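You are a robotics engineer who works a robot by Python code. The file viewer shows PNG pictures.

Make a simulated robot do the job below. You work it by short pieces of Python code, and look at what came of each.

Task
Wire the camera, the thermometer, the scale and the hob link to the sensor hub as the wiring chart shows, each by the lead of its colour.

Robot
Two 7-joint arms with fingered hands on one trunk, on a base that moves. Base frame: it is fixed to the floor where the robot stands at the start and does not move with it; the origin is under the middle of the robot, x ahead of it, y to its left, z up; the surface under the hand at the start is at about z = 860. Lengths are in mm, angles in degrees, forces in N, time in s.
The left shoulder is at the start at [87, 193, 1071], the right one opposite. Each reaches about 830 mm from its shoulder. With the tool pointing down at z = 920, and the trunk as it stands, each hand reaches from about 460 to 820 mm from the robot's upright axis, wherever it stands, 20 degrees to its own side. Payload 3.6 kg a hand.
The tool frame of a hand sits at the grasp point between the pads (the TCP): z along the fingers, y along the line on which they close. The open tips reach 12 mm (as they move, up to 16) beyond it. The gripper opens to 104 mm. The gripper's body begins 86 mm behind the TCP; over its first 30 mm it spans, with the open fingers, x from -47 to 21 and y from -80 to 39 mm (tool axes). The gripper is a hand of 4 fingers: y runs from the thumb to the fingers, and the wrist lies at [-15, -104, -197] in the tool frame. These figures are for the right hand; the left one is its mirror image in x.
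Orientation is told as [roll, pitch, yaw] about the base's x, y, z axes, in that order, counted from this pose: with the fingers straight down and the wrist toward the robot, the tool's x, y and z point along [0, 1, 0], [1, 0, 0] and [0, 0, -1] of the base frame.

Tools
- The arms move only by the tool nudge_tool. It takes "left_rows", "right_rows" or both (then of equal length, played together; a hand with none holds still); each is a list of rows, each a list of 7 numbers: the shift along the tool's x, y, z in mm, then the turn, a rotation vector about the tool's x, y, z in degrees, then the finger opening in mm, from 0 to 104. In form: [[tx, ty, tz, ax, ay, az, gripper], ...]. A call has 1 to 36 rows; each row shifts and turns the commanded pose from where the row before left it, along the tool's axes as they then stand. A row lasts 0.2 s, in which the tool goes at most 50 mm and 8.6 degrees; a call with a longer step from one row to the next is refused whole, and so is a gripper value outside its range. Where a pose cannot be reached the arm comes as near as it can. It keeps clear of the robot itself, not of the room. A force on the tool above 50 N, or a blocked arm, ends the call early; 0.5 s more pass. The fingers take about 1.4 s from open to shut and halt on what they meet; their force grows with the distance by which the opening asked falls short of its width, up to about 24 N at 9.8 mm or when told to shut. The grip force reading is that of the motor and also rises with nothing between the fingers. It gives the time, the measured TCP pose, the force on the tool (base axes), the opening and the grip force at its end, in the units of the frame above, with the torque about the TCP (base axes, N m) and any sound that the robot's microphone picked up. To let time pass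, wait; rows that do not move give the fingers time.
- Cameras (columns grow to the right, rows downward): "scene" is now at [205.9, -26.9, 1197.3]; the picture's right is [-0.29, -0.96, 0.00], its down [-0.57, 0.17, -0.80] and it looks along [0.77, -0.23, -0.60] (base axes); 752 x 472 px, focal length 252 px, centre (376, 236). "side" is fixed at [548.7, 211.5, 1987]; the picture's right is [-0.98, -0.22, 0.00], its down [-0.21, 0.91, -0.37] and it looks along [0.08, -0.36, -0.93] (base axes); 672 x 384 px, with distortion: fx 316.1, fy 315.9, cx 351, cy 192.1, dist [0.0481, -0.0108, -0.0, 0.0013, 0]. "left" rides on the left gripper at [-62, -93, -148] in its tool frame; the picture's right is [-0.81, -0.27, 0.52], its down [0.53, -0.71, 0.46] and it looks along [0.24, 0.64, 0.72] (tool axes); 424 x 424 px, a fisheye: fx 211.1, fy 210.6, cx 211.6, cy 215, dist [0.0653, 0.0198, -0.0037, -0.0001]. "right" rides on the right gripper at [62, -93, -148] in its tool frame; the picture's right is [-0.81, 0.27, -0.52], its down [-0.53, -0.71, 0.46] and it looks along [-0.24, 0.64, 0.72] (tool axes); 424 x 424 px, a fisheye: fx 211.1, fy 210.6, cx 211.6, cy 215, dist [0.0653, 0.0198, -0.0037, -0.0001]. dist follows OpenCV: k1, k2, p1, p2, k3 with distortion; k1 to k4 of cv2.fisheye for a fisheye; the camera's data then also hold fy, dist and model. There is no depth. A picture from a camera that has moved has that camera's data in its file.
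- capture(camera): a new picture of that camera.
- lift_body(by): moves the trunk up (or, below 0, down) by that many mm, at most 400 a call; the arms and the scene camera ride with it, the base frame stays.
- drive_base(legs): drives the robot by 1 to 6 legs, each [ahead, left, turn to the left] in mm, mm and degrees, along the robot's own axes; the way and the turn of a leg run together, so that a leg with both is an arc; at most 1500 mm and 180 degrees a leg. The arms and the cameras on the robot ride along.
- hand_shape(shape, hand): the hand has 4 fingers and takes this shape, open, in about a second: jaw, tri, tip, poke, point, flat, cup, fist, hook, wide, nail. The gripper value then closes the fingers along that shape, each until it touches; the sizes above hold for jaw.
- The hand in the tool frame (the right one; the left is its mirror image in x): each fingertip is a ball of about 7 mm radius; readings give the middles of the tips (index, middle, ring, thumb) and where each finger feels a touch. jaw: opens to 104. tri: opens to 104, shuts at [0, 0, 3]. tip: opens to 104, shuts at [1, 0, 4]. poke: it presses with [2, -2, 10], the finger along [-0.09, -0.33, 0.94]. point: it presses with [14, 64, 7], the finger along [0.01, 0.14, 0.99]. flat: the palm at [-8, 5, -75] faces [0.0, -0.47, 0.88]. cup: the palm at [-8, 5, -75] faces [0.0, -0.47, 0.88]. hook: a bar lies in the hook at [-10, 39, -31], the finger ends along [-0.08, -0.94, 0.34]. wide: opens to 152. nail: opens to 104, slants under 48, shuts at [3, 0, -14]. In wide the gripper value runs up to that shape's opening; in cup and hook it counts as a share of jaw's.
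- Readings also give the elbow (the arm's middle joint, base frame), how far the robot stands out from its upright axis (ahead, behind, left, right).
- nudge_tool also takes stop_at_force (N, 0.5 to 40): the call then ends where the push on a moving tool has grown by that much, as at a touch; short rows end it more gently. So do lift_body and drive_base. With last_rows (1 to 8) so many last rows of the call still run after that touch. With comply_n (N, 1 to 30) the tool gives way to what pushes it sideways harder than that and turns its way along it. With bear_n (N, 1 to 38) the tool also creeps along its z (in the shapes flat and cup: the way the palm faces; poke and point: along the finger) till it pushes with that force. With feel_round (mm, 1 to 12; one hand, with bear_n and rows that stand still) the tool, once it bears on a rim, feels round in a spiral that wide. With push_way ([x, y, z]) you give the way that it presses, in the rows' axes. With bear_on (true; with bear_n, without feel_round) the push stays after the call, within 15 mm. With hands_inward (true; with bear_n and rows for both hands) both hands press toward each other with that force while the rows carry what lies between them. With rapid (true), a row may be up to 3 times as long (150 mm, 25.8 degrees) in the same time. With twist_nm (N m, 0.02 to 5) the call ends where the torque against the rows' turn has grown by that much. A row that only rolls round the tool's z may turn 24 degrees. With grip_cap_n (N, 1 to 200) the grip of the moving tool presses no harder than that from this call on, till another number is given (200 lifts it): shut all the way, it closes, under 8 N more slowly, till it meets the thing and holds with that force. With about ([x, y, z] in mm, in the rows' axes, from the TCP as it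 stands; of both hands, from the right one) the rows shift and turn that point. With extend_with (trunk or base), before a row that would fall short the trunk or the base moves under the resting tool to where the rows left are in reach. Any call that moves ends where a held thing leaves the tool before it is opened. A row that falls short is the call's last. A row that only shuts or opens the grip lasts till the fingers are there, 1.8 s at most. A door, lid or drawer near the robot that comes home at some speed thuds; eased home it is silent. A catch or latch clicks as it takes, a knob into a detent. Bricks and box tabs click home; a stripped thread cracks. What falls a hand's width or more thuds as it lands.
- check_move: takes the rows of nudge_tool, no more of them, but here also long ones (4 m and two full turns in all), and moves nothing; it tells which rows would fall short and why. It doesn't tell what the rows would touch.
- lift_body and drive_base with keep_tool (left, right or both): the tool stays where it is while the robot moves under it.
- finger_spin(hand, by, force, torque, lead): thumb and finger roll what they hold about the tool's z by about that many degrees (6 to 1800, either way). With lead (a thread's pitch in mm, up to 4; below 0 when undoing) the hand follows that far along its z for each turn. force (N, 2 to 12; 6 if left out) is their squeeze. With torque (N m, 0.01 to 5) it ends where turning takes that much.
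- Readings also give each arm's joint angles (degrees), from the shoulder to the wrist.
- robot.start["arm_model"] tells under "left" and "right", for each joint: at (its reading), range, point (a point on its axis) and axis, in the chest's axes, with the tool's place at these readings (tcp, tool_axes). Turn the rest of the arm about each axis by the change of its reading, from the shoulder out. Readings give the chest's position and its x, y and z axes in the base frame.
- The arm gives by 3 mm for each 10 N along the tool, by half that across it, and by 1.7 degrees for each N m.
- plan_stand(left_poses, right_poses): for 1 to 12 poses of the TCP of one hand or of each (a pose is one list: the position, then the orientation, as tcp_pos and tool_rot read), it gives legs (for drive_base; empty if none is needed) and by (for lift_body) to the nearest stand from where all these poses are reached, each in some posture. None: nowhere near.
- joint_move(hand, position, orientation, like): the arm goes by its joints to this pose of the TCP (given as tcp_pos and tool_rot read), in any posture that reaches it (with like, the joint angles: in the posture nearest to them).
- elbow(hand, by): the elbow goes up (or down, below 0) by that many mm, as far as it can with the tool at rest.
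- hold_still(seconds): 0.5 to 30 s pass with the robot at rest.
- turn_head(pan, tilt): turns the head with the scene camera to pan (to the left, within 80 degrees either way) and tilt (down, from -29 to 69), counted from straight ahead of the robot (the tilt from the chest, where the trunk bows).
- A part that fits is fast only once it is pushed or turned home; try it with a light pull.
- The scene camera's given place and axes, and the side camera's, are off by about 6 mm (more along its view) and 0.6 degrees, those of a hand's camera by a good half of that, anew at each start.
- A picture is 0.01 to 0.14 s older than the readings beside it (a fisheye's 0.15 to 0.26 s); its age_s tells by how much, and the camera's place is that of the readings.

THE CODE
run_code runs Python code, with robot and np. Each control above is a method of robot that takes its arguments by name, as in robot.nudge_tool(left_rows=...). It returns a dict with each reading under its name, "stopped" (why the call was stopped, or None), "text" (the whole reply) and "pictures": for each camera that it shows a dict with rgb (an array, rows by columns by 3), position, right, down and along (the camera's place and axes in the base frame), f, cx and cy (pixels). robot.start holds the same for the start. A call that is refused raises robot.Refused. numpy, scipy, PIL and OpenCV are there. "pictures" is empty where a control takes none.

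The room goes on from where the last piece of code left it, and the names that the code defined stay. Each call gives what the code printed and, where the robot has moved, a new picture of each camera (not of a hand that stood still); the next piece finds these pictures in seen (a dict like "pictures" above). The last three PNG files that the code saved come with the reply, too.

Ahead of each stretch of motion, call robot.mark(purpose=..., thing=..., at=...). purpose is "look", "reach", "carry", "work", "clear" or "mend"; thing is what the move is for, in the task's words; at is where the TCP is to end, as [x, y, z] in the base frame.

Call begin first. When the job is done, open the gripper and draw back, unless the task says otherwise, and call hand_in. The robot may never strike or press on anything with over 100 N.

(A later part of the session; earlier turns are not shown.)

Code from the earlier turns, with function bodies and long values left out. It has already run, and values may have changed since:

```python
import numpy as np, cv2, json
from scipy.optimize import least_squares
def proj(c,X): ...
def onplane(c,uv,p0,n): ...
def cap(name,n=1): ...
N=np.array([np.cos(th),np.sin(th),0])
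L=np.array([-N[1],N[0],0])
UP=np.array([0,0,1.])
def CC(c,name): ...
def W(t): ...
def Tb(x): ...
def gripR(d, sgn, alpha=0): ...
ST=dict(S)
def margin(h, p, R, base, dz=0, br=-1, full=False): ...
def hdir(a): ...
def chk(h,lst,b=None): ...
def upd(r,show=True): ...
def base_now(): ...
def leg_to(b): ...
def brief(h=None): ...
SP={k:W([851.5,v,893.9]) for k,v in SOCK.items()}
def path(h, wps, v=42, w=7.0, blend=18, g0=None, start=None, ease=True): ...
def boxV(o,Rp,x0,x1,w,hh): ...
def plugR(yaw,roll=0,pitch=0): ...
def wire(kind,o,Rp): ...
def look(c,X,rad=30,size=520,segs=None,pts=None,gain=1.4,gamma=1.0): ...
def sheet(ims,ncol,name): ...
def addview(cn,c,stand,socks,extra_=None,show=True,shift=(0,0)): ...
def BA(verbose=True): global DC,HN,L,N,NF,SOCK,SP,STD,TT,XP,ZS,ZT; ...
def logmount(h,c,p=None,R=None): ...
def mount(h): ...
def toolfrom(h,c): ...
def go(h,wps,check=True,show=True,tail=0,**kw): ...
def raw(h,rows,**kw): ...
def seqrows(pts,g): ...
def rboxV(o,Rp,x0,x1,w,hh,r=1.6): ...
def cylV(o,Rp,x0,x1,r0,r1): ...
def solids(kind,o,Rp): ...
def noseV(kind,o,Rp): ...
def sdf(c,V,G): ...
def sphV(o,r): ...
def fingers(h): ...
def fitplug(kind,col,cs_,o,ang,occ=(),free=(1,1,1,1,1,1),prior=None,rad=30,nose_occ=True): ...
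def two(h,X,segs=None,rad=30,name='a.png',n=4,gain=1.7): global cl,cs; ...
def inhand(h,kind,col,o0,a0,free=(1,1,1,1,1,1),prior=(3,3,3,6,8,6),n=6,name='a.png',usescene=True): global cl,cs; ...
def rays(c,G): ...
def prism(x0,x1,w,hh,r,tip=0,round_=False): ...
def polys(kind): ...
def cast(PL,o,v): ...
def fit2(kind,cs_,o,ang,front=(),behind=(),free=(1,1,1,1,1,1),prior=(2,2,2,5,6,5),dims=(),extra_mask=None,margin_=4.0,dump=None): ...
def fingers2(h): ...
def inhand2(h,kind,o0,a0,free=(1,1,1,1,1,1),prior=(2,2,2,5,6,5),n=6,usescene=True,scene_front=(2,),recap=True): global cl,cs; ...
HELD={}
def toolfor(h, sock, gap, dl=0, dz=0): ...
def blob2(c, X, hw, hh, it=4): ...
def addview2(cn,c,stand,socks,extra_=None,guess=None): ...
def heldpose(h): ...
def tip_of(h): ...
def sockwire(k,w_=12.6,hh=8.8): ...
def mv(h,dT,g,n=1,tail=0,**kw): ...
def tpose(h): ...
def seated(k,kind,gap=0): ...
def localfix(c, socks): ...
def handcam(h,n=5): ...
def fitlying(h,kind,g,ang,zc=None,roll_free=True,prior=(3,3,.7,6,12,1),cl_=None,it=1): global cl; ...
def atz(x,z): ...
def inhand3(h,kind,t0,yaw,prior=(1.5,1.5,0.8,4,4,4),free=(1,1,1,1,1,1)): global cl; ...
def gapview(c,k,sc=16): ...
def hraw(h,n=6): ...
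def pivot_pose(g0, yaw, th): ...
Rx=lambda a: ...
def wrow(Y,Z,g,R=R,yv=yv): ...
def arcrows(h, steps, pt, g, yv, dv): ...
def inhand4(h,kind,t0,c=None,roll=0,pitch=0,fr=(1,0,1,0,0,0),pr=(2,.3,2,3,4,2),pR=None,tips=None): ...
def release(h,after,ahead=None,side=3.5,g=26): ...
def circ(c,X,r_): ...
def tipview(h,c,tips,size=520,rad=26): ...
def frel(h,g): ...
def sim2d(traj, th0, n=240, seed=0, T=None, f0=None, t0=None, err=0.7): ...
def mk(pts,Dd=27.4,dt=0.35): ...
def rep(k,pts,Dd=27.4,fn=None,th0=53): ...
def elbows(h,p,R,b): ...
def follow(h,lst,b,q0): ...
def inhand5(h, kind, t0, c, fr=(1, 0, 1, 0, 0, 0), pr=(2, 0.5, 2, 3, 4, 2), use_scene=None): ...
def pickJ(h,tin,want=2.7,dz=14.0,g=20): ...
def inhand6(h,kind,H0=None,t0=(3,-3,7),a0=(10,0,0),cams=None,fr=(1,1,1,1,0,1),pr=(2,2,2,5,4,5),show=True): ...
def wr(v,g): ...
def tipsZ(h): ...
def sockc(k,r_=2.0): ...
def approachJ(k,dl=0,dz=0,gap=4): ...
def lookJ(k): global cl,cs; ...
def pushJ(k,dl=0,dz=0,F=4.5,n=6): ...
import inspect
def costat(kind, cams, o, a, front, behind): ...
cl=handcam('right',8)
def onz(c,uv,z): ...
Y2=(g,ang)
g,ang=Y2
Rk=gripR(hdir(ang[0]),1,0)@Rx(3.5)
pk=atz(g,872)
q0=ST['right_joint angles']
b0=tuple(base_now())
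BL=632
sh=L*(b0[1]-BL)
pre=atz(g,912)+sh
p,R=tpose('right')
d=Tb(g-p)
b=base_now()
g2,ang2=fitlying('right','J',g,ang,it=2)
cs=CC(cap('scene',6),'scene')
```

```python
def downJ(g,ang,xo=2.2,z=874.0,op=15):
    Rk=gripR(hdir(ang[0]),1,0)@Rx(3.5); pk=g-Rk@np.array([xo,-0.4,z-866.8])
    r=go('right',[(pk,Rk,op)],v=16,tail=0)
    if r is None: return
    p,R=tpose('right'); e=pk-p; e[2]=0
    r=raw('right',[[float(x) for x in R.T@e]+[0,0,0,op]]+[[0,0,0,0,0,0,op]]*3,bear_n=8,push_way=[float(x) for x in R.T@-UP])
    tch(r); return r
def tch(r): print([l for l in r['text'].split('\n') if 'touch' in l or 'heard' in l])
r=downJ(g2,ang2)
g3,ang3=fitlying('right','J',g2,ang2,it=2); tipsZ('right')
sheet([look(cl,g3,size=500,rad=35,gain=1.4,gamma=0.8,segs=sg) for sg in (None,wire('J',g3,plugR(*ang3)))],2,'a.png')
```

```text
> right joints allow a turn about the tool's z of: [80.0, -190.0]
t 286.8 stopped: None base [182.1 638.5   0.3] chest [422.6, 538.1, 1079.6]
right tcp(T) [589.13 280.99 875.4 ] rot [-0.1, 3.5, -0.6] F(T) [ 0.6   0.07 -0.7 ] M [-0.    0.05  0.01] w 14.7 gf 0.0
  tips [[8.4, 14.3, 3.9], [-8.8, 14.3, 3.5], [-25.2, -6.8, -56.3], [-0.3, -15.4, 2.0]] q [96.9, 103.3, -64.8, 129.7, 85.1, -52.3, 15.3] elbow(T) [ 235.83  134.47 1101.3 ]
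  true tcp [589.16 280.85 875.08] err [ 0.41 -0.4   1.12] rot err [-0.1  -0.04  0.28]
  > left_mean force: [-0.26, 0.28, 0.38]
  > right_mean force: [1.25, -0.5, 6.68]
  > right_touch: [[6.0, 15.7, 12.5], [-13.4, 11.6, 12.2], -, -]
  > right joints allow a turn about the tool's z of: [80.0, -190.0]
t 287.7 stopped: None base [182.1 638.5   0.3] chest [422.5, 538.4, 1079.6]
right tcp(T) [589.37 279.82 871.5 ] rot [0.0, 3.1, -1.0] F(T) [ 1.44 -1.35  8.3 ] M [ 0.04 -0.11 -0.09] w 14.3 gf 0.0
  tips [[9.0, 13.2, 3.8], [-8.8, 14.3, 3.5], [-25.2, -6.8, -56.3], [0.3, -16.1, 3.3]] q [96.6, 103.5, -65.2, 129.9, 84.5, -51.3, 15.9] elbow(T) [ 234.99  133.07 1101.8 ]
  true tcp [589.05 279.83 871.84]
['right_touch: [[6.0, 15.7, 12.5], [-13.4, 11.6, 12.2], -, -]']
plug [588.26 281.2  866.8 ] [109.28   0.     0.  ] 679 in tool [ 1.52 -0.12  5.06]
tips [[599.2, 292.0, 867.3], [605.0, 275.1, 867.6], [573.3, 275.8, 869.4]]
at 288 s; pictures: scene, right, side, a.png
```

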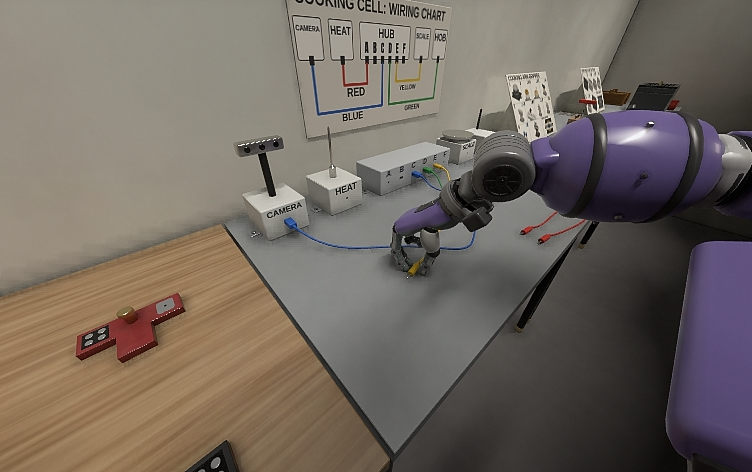

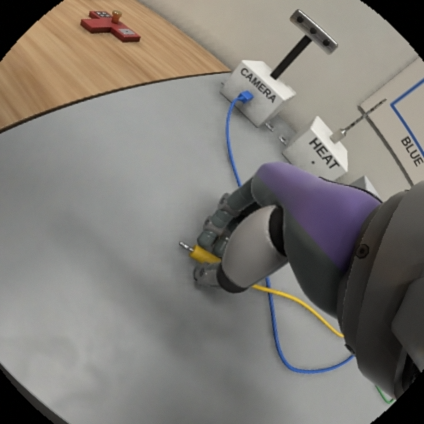

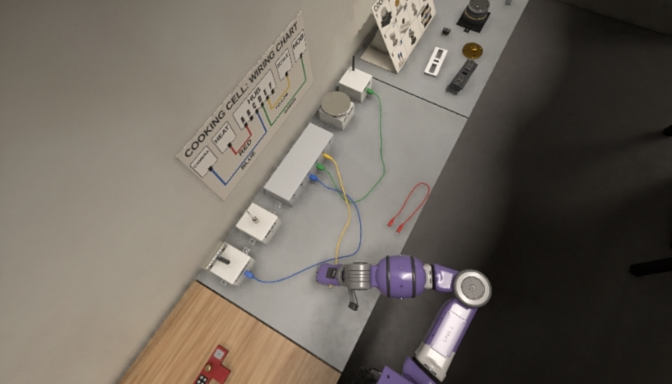

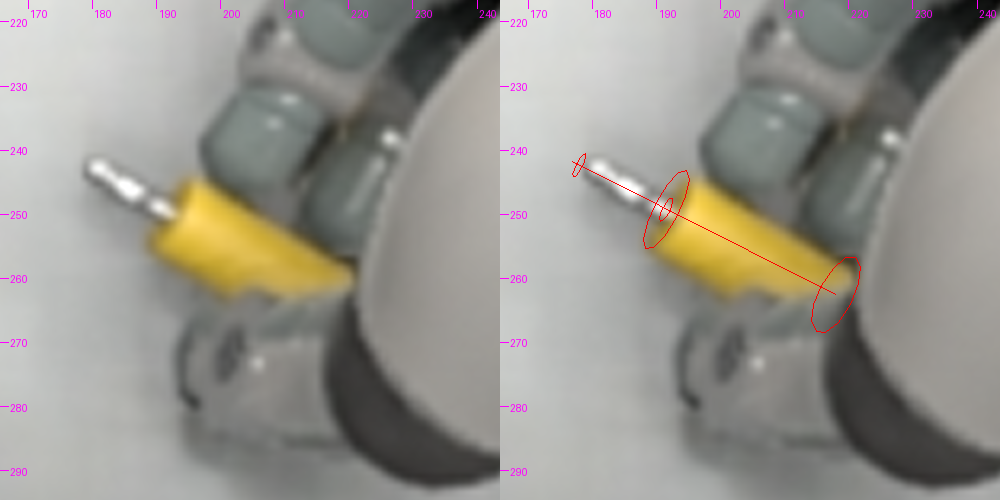

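```python
p,R=tpose('right'); dn=[float(x) for x in R.T@-UP]
r=raw('right',[[0]*7]*2,bear_n=8,push_way=dn,grip_cap_n=8); tch(r); tipsZ('right')
r=raw('right',[[0]*7]*3,bear_n=13,push_way=dn); tch(r); tipsZ('right')
g3,ang3=fitlying('right','J',g3,ang3,it=2)
sheet([look(cl,g3,size=500,rad=35,gain=1.4,gamma=0.8,segs=sg) for sg in (None,wire('J',g3,plugR(*ang3)))],2,'a.png')
```

```text
> left_mean force: [0.05, 0.2, -0.29]
  > right_mean force: [1.96, -0.81, 8.05]
  > right_touch: [[6.5, 9.8, 8.8], [-8.9, 6.3, 5.3], -, [-0.5, -5.8, 5.3]]
  > right joints allow a turn about the tool's z of: [80.0, -190.0]
t 288.8 stopped: None base [182.  638.6   0.3] chest [422.5, 538.5, 1079.6]
right tcp(T) [589.67 280.22 871.6 ] rot [0.0, 3.1, -1.0] F(T) [0.46 0.55 7.4 ] M [ 0.03 -0.09  0.  ] w 7.0 gf 7.6
  tips [[9.0, 10.2, 3.9], [-9.2, 10.7, 4.0], [-25.6, -6.6, -58.5], [-0.1, -10.5, 3.6]] q [96.6, 103.4, -65.1, 129.9, 84.5, -51.4, 15.9] elbow(T) [ 235.29  135.24 1099.4 ]
  true tcp [589.36 280.23 871.99]
['right_touch: [[6.5, 9.8, 8.8], [-8.9, 6.3, 5.3], -, [-0.5, -5.8, 5.3]]']
tips [[596.6, 291.6, 867.5], [601.9, 274.1, 867.4], [579.1, 277.3, 869.0]]
  > left_mean force: [-0.42, 0.44, -0.16]
  > right_mean force: [1.28, -1.16, 11.25]
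  > right_touch: [[5.7, 10.4, 10.0], [-9.7, 4.9, 6.6], -, [0.7, -6.3, 5.0]]
  > right joints allow a turn about the tool's z of: [80.0, -190.0]
t 289.7 stopped: None base [182.1 638.5   0.3] chest [422.0, 538.6, 1080.9]
right tcp(T) [589.83 281.1  872.5 ] rot [-0.1, 2.9, -0.9] F(T) [ 0.38  0.11 14.2 ] M [ 0.04 -0.09  0.  ] w 6.8 gf 7.8
  tips [[9.3, 9.6, 3.8], [-8.6, 9.7, 3.8], [-25.6, -5.9, -66.5], [-0.1, -10.5, 3.6]] q [96.5, 103.4, -65.2, 129.9, 84.3, -51.1, 16.1] elbow(T) [ 234.49  135.11 1099.2 ]
  true tcp [590.15 280.62 872.46]
['right_touch: [[5.7, 10.4, 10.0], [-9.7, 4.9, 6.6], -, [0.7, -6.3, 5.0]]']
tips [[596.7, 292.1, 868.2], [601.6, 274.9, 868.2], [579.9, 277.7, 869.4]]
plug [588.83 281.03 866.8 ] [106.13   0.     0.  ] 332 in tool [ 0.75 -0.87  5.71]
at 290 s; pictures: scene, right, side, a.png
```

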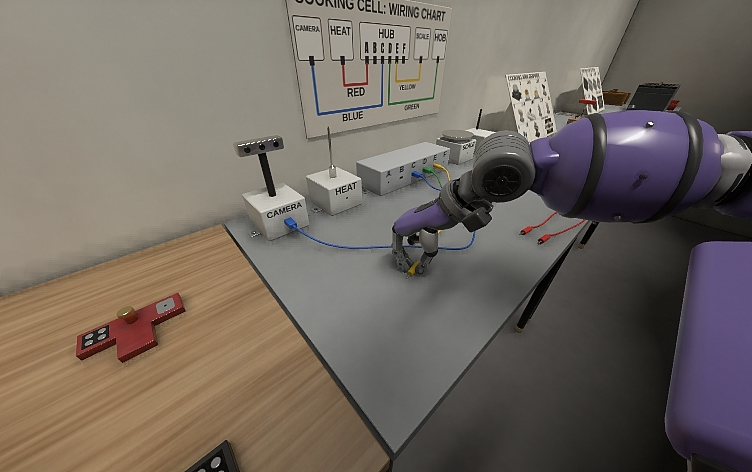

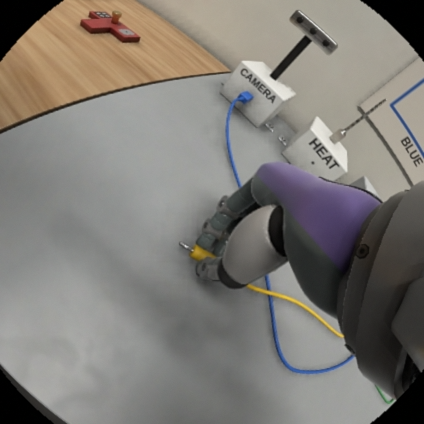

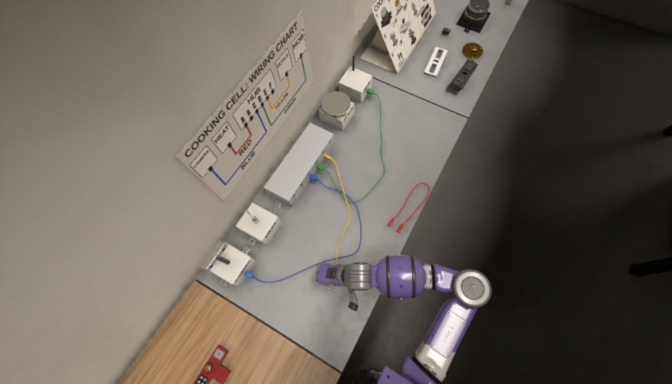

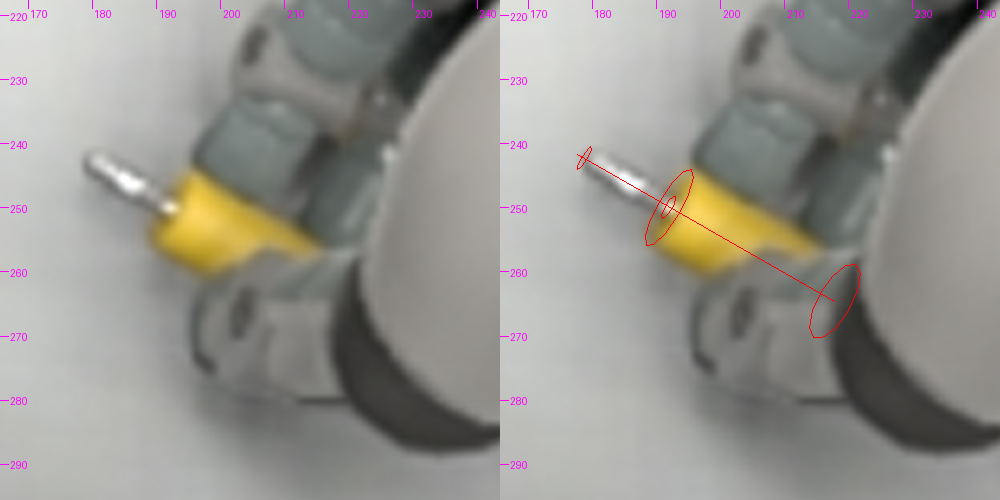

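```python
robot.mark(purpose='carry',thing='yellow lead, second plug to the scale',at=[float(x) for x in SP['SCALE']-N*45])
p,R=tpose('right')
r=raw('right',[wr(UP*s,0) for s in (6,8,8,8,8)]+[[0]*7]); tch(r)
cl=handcam('right',6); cs=CC(cap('scene',6),'scene')
H=inhand6('right','J',t0=(0.7,-0.8,5.8),a0=(0,0,0),cams=[cl,cs])
```

```text
> right_touch: [[8.9, 6.2, 5.0], [-8.9, 5.1, 5.5], -, [0.5, -6.6, 4.9]]
  > right joints allow a turn about the tool's z of: [70.0, -190.0]
t 291.1 stopped: None base [182.1 638.5   0.3] chest [422.3, 538.1, 1080.8]
right tcp(T) [588.14 280.81 905.3 ] rot [-0.1, 3.6, -0.9] F(T) [0.29 0.08 0.5 ] M [-0.01 -0.01 -0.02] w 6.4 gf 8.0
  tips [[8.7, 10.8, 4.0], [-8.6, 9.7, 3.8], [-25.6, -5.9, -66.5], [-0.1, -10.5, 3.6]] q [98.4, 103.4, -59.7, 129.3, 89.7, -57.5, 14.5] elbow(T) [ 236.49  132.58 1100.4 ]
  true tcp [588.26 280.39 905.2 ]
['right_touch: [[8.9, 6.2, 5.0], [-8.9, 5.1, 5.5], -, [0.5, -6.6, 4.9]]']
in tool [ 0.81 -1.12  5.78] yaw,roll,pitch [-2.1  0.  -2. ] cost 387 tip [29.27 -0.08  6.79]
at 291 s; pictures: scene, right, side, b.png, a.png
```

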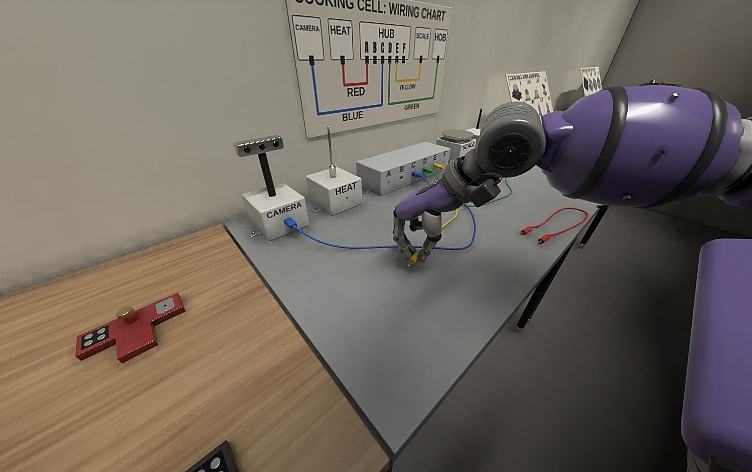

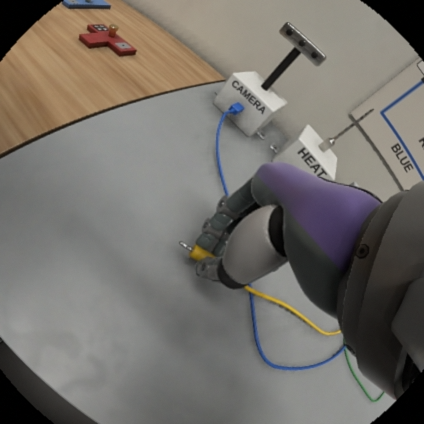

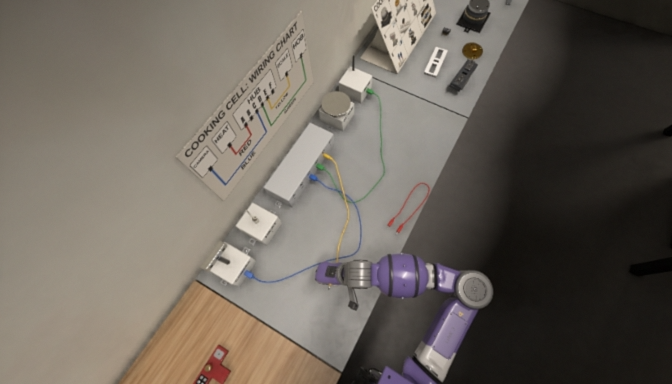

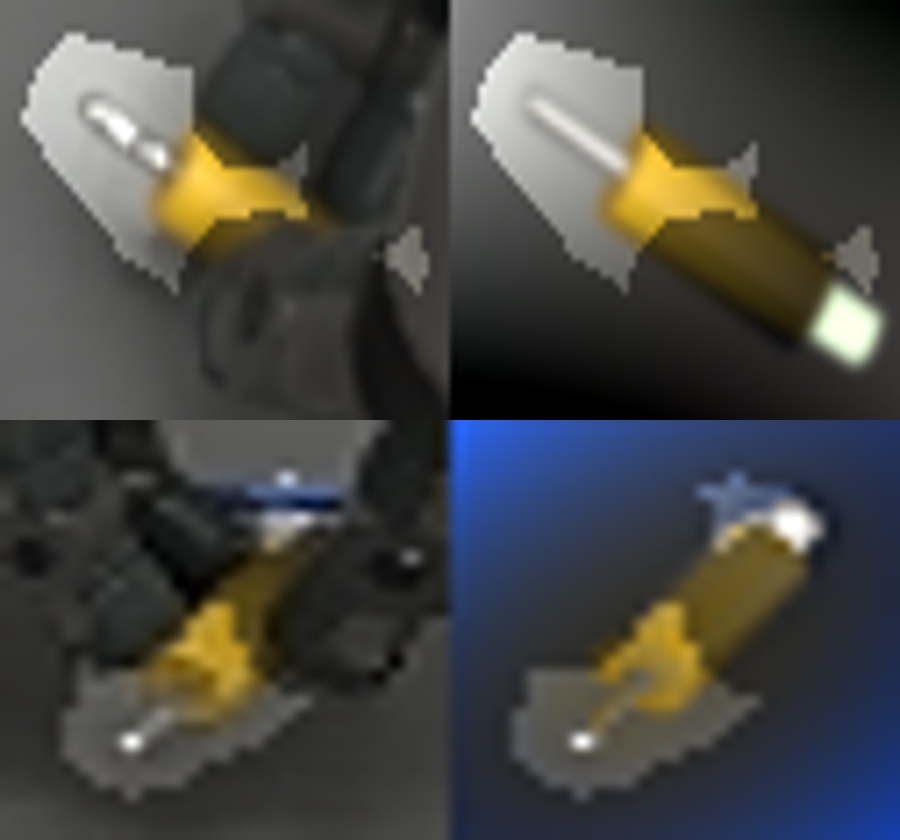

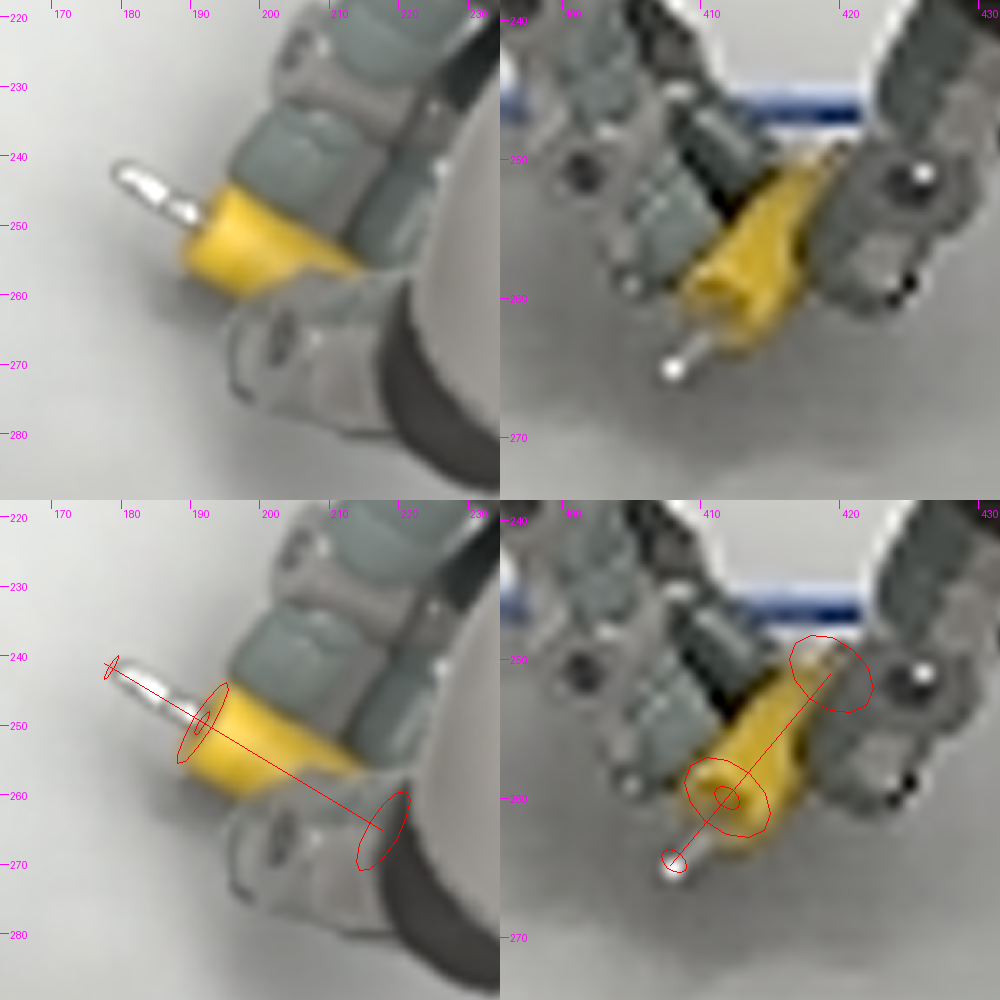

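```python
HELD['right']=H; b=base_now()
Rc=gripR(hdir(8),1,4); pc=W([745,b[1]-402,925])
p,R=tpose('right')
r=go('right',[(W([655,262,930]),gripR(hdir(60),1,2),0),(pc,Rc,0)],v=110,w=32,blend=30); tch(r)
if r and not r['stopped']:
    r=upd(robot.drive_base(legs=[leg_to((182,-314.7+402,0.3))]),False); brief('right'); tch(r)
```

```text
Traceback (most recent call last):
  File "code170", line 5, in <module>
    r=go('right',[(W([655,262,930]),gripR(hdir(60),1,2),0),(pc,Rc,0)],v=110,w=32,blend=30); tch(r)
  File "code25", line 27, in go
    r=upd(robot.nudge_tool(**{h+'_rows':rows},**kw),False); GC[h]=wps[-1][2]
          ~~~~~~~~~~~~~~~~^^^^^^^^^^^^^^^^^^^^^^^^^
Refused: row 1 steps farther than a row can; nothing moved
at 291 s; pictures: scene, side
```

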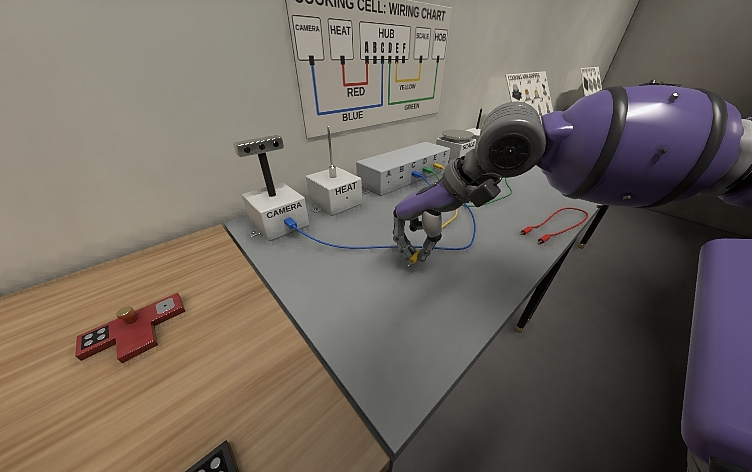

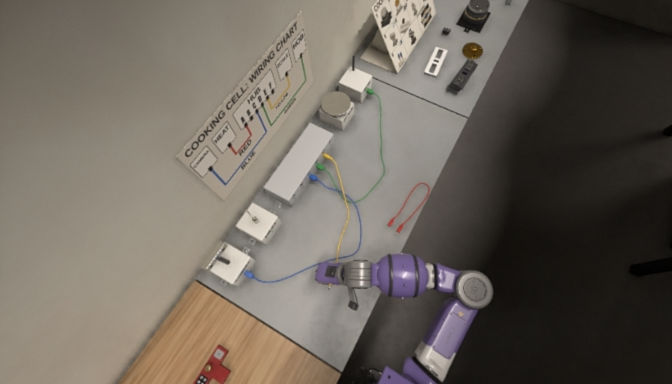

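```python
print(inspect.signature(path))
r=go('right',[(W([655,262,930]),gripR(hdir(60),1,2),0),(pc,Rc,0)],v=28,w=7,blend=30); tch(r)
if r and not r['stopped']:
    r=upd(robot.drive_base(legs=[leg_to((182,-314.7+402,0.3))]),False); brief('right'); tch(r)
```

```text
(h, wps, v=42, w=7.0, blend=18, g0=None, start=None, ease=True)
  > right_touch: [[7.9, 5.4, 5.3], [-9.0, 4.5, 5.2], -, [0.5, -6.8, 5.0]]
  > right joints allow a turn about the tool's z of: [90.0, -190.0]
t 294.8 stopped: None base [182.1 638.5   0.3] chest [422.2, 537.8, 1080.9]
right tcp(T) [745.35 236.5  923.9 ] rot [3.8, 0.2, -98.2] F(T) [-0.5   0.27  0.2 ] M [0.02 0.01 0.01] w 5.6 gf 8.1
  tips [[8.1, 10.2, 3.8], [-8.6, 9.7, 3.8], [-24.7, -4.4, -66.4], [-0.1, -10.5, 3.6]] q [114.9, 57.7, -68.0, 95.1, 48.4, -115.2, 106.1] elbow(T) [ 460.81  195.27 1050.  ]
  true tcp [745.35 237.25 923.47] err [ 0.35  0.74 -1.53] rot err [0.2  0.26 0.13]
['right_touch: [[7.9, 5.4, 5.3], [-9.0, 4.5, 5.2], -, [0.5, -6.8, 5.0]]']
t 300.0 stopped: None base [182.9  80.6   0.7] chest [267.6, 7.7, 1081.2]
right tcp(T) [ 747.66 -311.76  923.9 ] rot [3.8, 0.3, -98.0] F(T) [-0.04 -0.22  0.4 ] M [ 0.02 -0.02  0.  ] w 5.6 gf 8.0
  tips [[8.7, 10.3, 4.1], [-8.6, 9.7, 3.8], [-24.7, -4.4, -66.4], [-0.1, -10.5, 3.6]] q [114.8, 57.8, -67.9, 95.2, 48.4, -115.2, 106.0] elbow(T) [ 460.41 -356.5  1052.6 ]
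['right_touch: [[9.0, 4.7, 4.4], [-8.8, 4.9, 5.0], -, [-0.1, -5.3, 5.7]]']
at 300 s; pictures: scene, right, left, side
```

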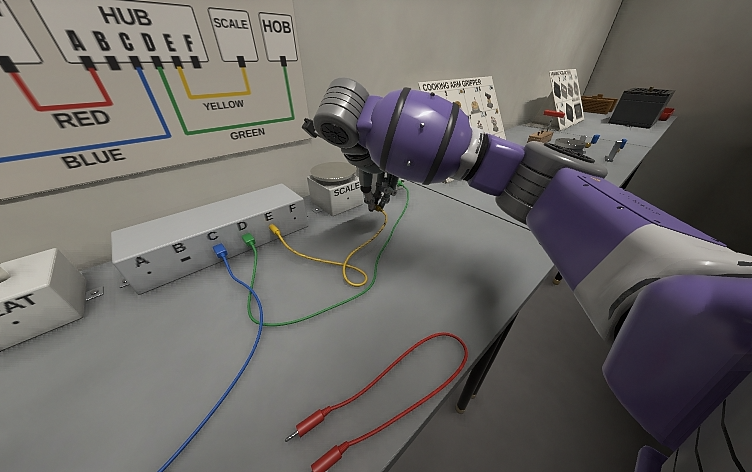

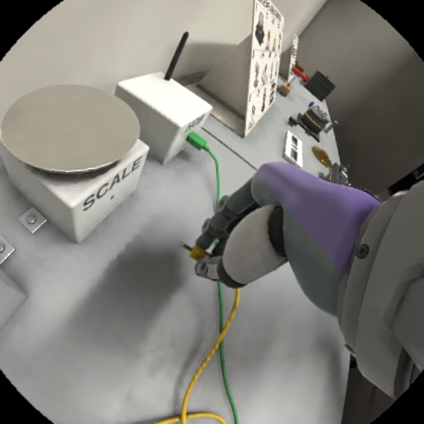

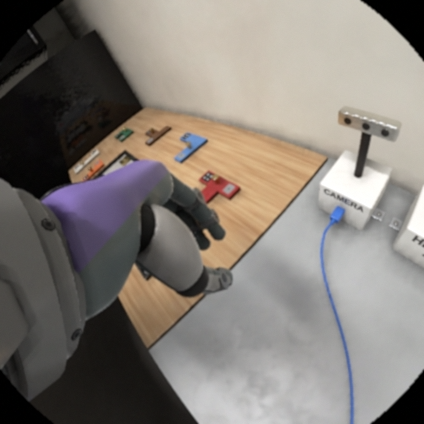

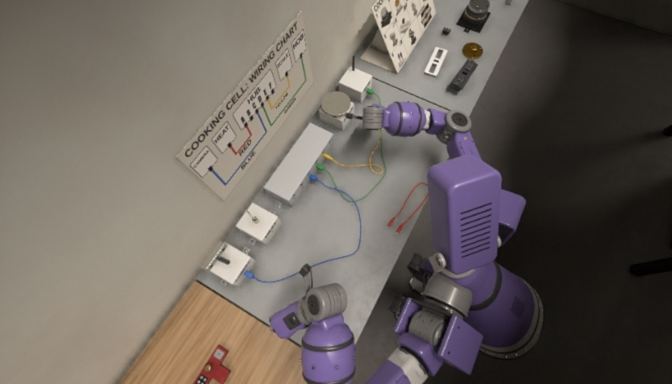

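```python
cl=handcam('right',10); cs=CC(cap('scene',10),'scene')
sheet([look(c,SP['SCALE'],size=600,rad=rd,gain=1.3,gamma=0.9,segs=sockc('SCALE')) for rd in (18,) for c in (cl,cs)],2,'a.png')
```

```text
at 300 s; pictures: a.png
```

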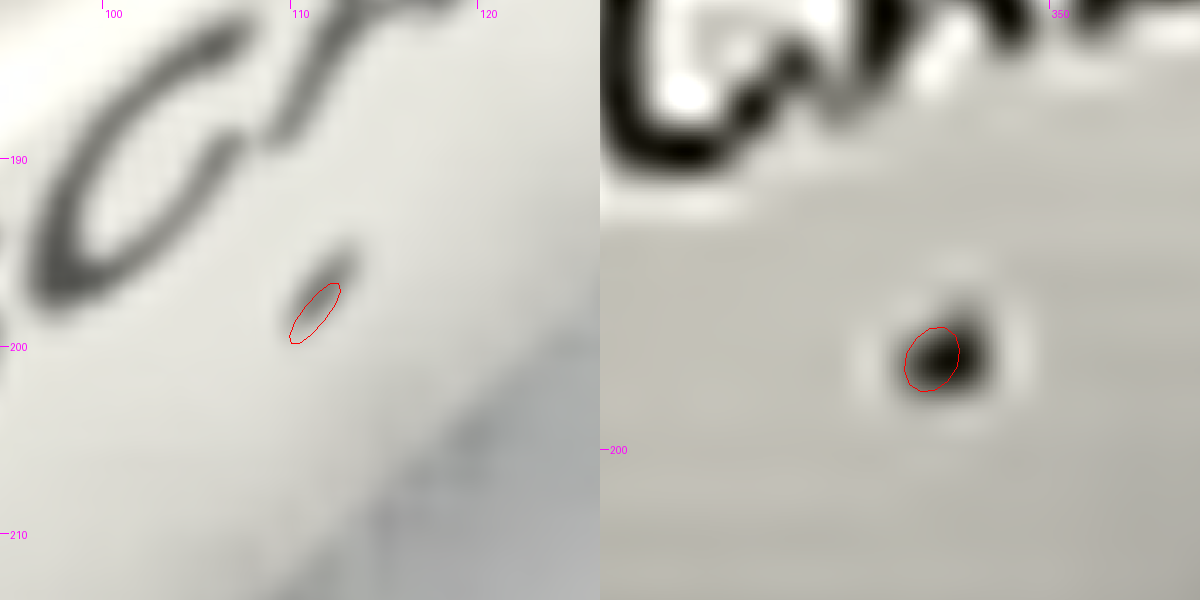

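```python
def localsock(k,cams_):
    uv=[blob2(c,SP[k],7,8.5) for c in cams_]
    for c,u in zip(cams_,uv): print('  on face',Tb(np.array(onplane(c,u,SP[k],N)).reshape(-1,3)[0]-SP[k]))
    def f(x):
        X=SP[k]+W(x)-W([0,0,0]); return np.r_[np.concatenate([(proj(c,X)[0]-np.array(u))*np.linalg.norm(c['position']-X)/c['f']/(0.4 if c.get('model')=='fisheye' else 0.6) for c,u in zip(cams_,uv)]),x/np.array([0.5,1.5,0.4])]
    s=least_squares(f,np.zeros(3)); print(k,'local offset',s.x.round(2)); return s.x
off=localsock('SCALE',[cl,cs])
for k in ('A','F'): 
    u=blob2(cs,SP[k],7,8.5); print(k,Tb(np.array(onplane(cs,u,SP[k],N)).reshape(-1,3)[0]-SP[k]))
# pan rim
pts=np.array([[1,130],[15,103],[45,89],[80,85],[115,96],[135,115],[140,133],[125,158],[90,171],[50,170],[15,155]],float)
for z in (945,955,965):
    P=np.array([Tb(onz(cl,u,z)) for u in pts]); A=np.c_[2*P[:,:2],np.ones(len(P))]; k=np.linalg.lstsq(A,(P[:,:2]**2).sum(1),rcond=None)[0]; print(z,k[:2].round(1),np.sqrt(k[2]+k[0]**2+k[1]**2).round(1))
H=inhand6('right','J',H0=HELD['right'],cams=[cl,cs])
```

```text
on face [-0.   -0.33  1.93]
  on face [ 0.   -1.13 -0.33]
SCALE local offset [ 0.36 -1.24 -0.01]
A [ 0.   -1.41 -0.11]
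F [ 0.   -1.5  -0.21]
945 [ 918.2 -324.3] 62.3
955 [ 908.1 -315.9] 57.5
965 [ 898.  -307.4] 52.8
in tool [ 0.45 -0.23  7.07] yaw,roll,pitch [-0.4  0.  -0.3] cost 232 tip [28.95 -0.02  7.25]
at 300 s; pictures: b.png, a.png
```

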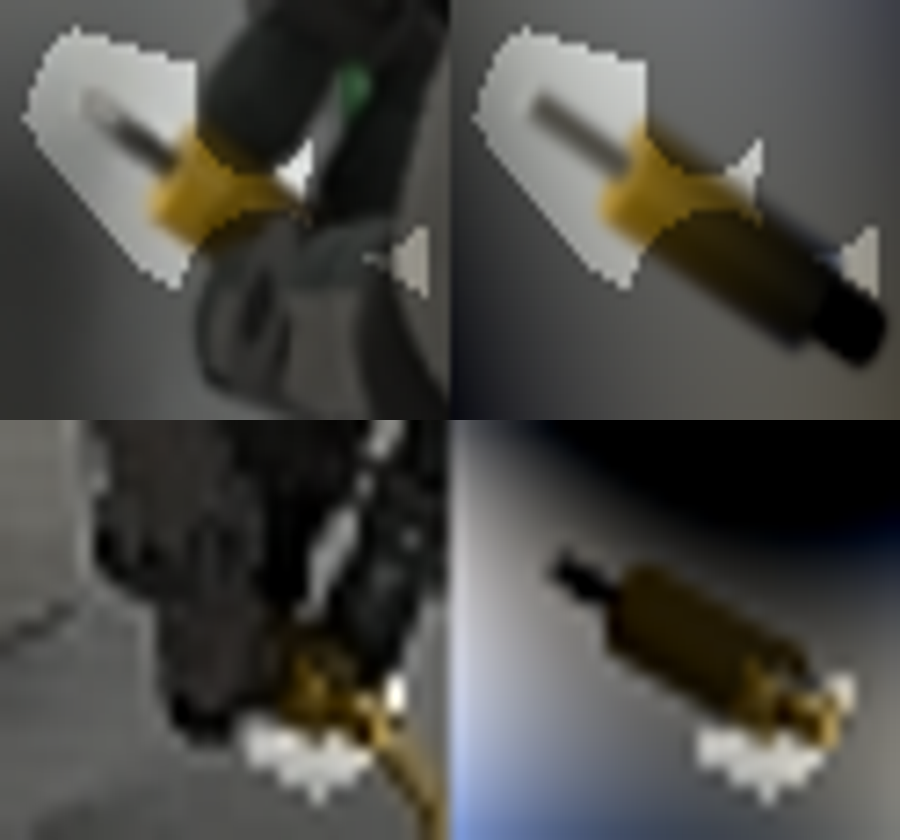

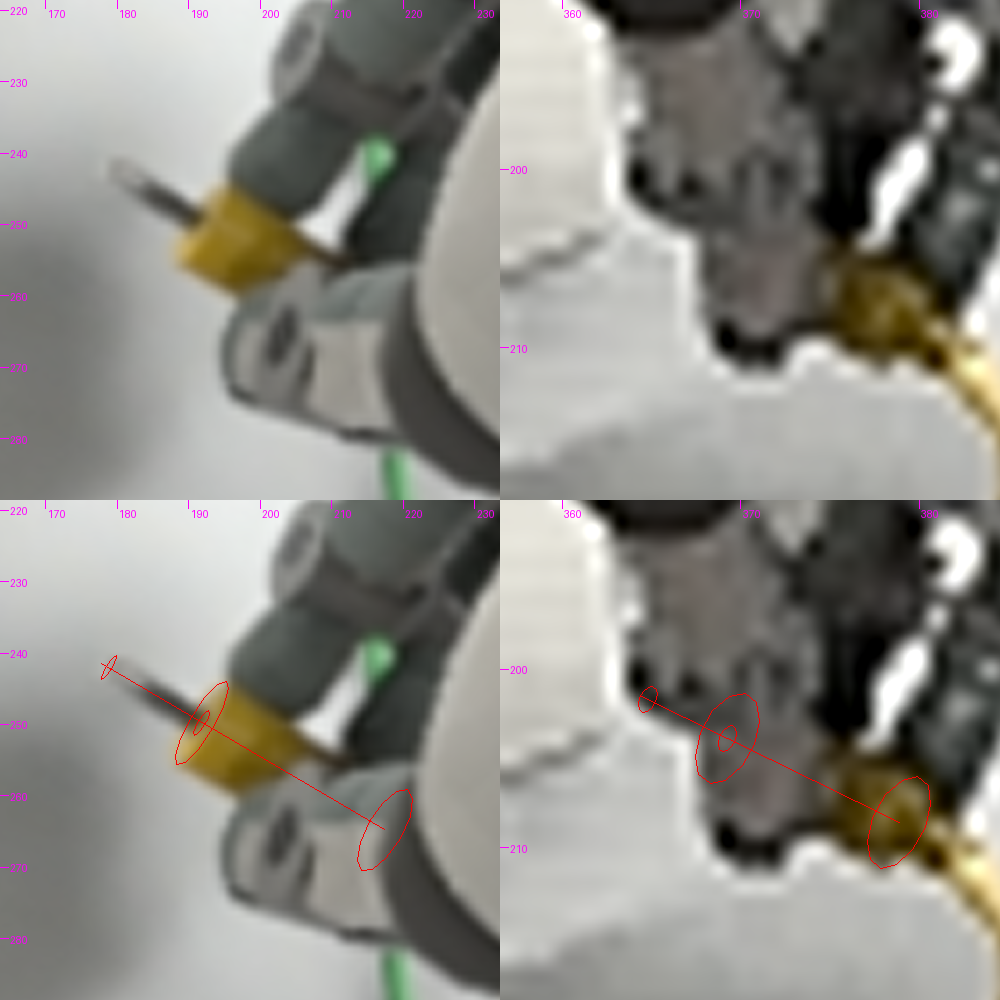

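```python
SP0=dict(SP); SP['SCALE']=SP0['SCALE']+N*0.2-L*1.15
Rv=gripR(N,1,0); HELD['right']=(np.array([0.6,-0.6,6.4]),Rv.T@plugR(-1.1,0,-1.1),'J')
print(HELD['right'][0]+HELD['right'][1][:,0]*28.5)
r=approachJ('SCALE',dl=-0.3,dz=-0.1,gap=4); tch(r)
```

```text
[29.09 -0.05  6.95]
  > right_touch: [[8.8, 5.2, 4.2], [-8.2, 5.4, 4.4], -, [-0.7, -6.9, 4.7]]
  > right joints allow a turn about the tool's z of: [30.0, -150.0]
t 301.4 stopped: None base [182.9  80.7   0.7] chest [267.7, 9.6, 1078.3]
right tcp(T) [ 820.37 -316.53  902.7 ] rot [1.1, -0.1, -105.3] F(T) [ 0.49  0.46 -0.7 ] M [0.   0.02 0.03] w 5.6 gf 7.7
  tips [[8.7, 10.3, 4.1], [-8.6, 9.7, 3.8], [-24.7, -4.4, -66.4], [-0.1, -10.5, 3.6]] q [120.2, 41.8, -75.3, 64.6, 45.0, -109.3, 101.9] elbow(T) [ 524.71 -292.01 1057.3 ]
  true tcp [ 820.36 -316.44  902.49] err [-0.81  0.31  0.53] rot err [-0.07  0.02  0.06]
tip [-4.81  0.04  0.41]
['right_touch: [[8.8, 5.2, 4.2], [-8.2, 5.4, 4.4], -, [-0.7, -6.9, 4.7]]']
at 301 s; pictures: scene, right, side, a.png
```

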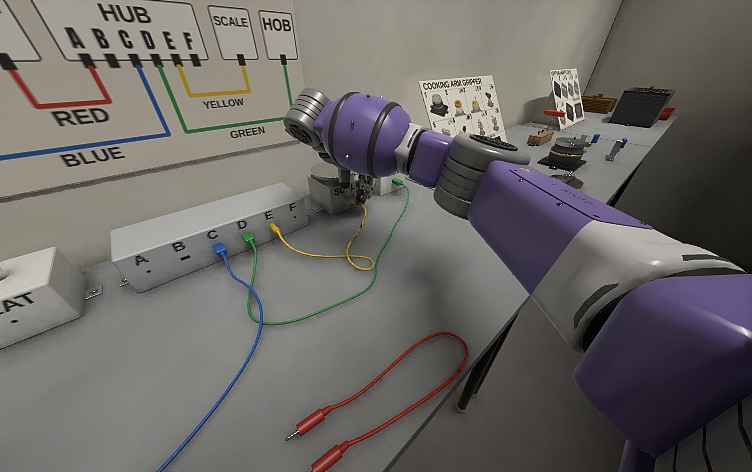

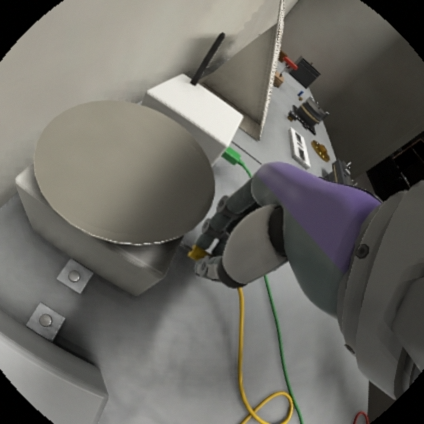

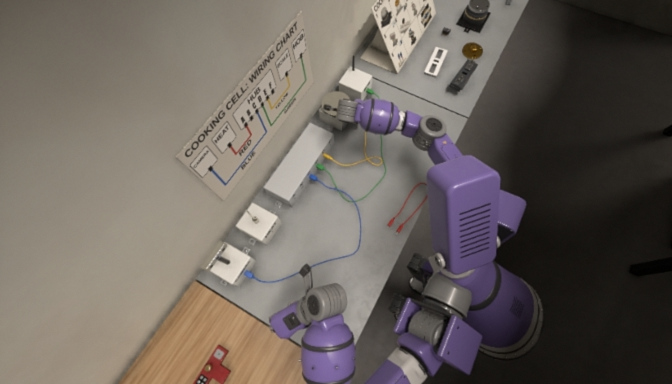

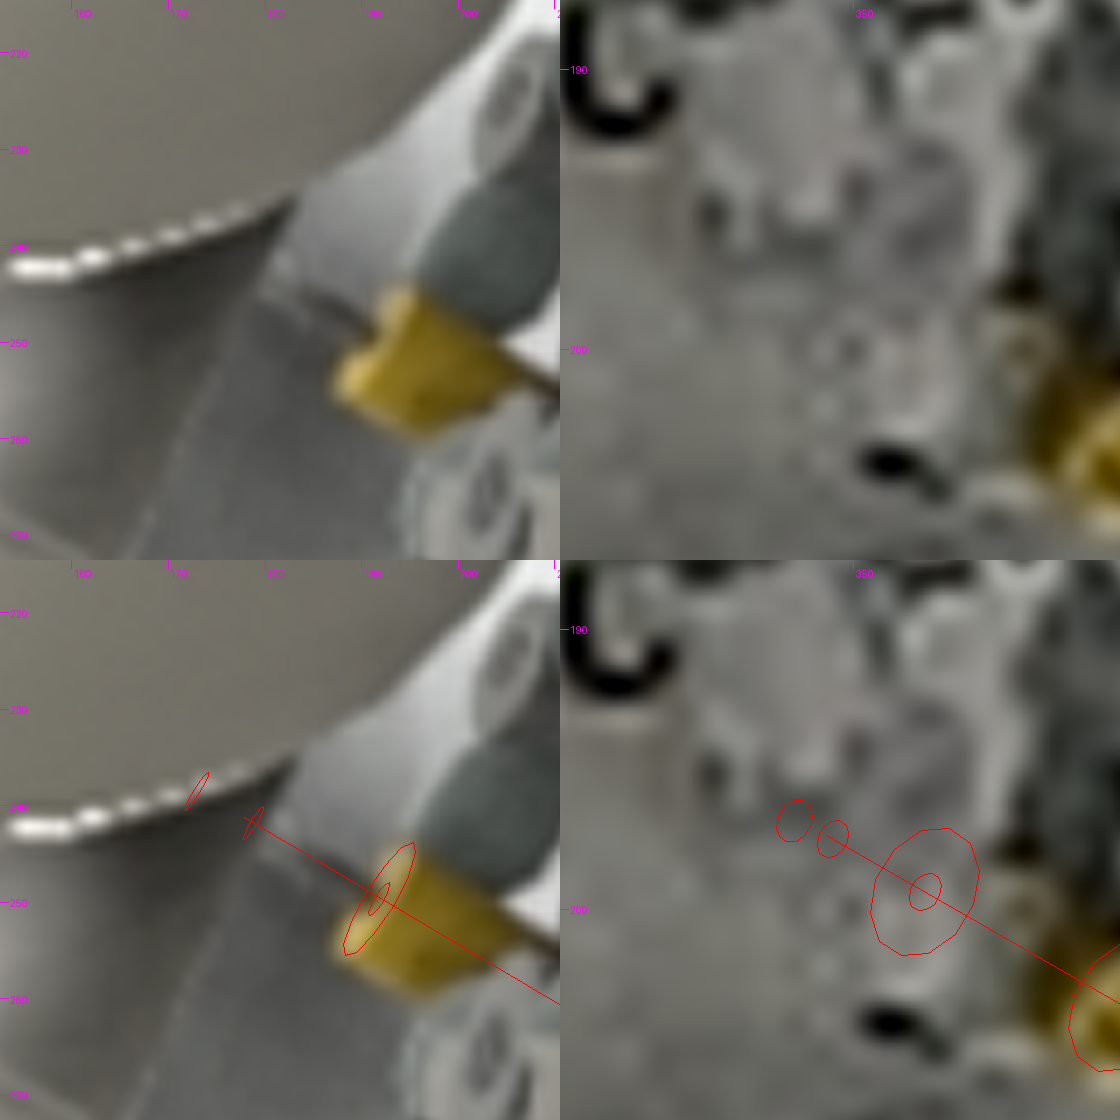

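```python
def feedJ(k,dl=-0.3,dz=-0.1,depth=3.6):
    global R
    e=Tb(tip_of('right')-SP[k]); p,R=tpose('right'); cor=(L*(dl-e[1])+UP*(dz-e[2]))*0.8; n=6; s=(depth-e[0])/n
    r=raw('right',[wr(N*s+cor,0)]+[wr(N*s,0)]*(n-1)+[[0]*7]*2,stop_at_force=2.5); tch(r); print('tip',Tb(tip_of('right')-SP[k])); return r
robot.mark(purpose='work',thing='yellow lead, plug into the scale',at=[float(x) for x in toolfor('right','SCALE',-14.5)[0]])
r=feedJ('SCALE',dl=-0.4,dz=0.0); lookJ('SCALE')
```

```text
> left_mean force: [0.09, -0.21, 0.18]
  > right_mean force: [-0.93, 0.91, 0.38]
  > right_touch: [[8.0, 5.2, 5.0], [-9.7, 4.9, 4.9], -, [-0.5, -6.5, 4.8]]
  > right joints allow a turn about the tool's z of: [30.0, -150.0]
t 303.2 stopped: None base [182.9  80.7   0.7] chest [267.6, 9.7, 1078.3]
right tcp(T) [ 829.01 -317.21  902.6 ] rot [1.1, -0.1, -105.3] F(T) [-1.95  0.26  0.3 ] M [0.01 0.   0.03] w 5.5 gf 8.1
  tips [[7.9, 9.3, 3.2], [-8.6, 9.7, 3.8], [-24.7, -4.4, -66.4], [-0.6, -10.2, 3.4]] q [120.6, 40.0, -75.4, 61.0, 44.3, -108.0, 100.6] elbow(T) [ 530.51 -285.51 1055.9 ]
  true tcp [ 829.7  -317.09  902.67]
['right_touch: [[8.0, 5.2, 5.0], [-9.7, 4.9, 4.9], -, [-0.5, -6.5, 4.8]]']
tip [ 4.52 -0.63  0.6 ]
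tip [ 4.52 -0.63  0.6 ]
at 303 s; pictures: scene, right, side, a.png
```

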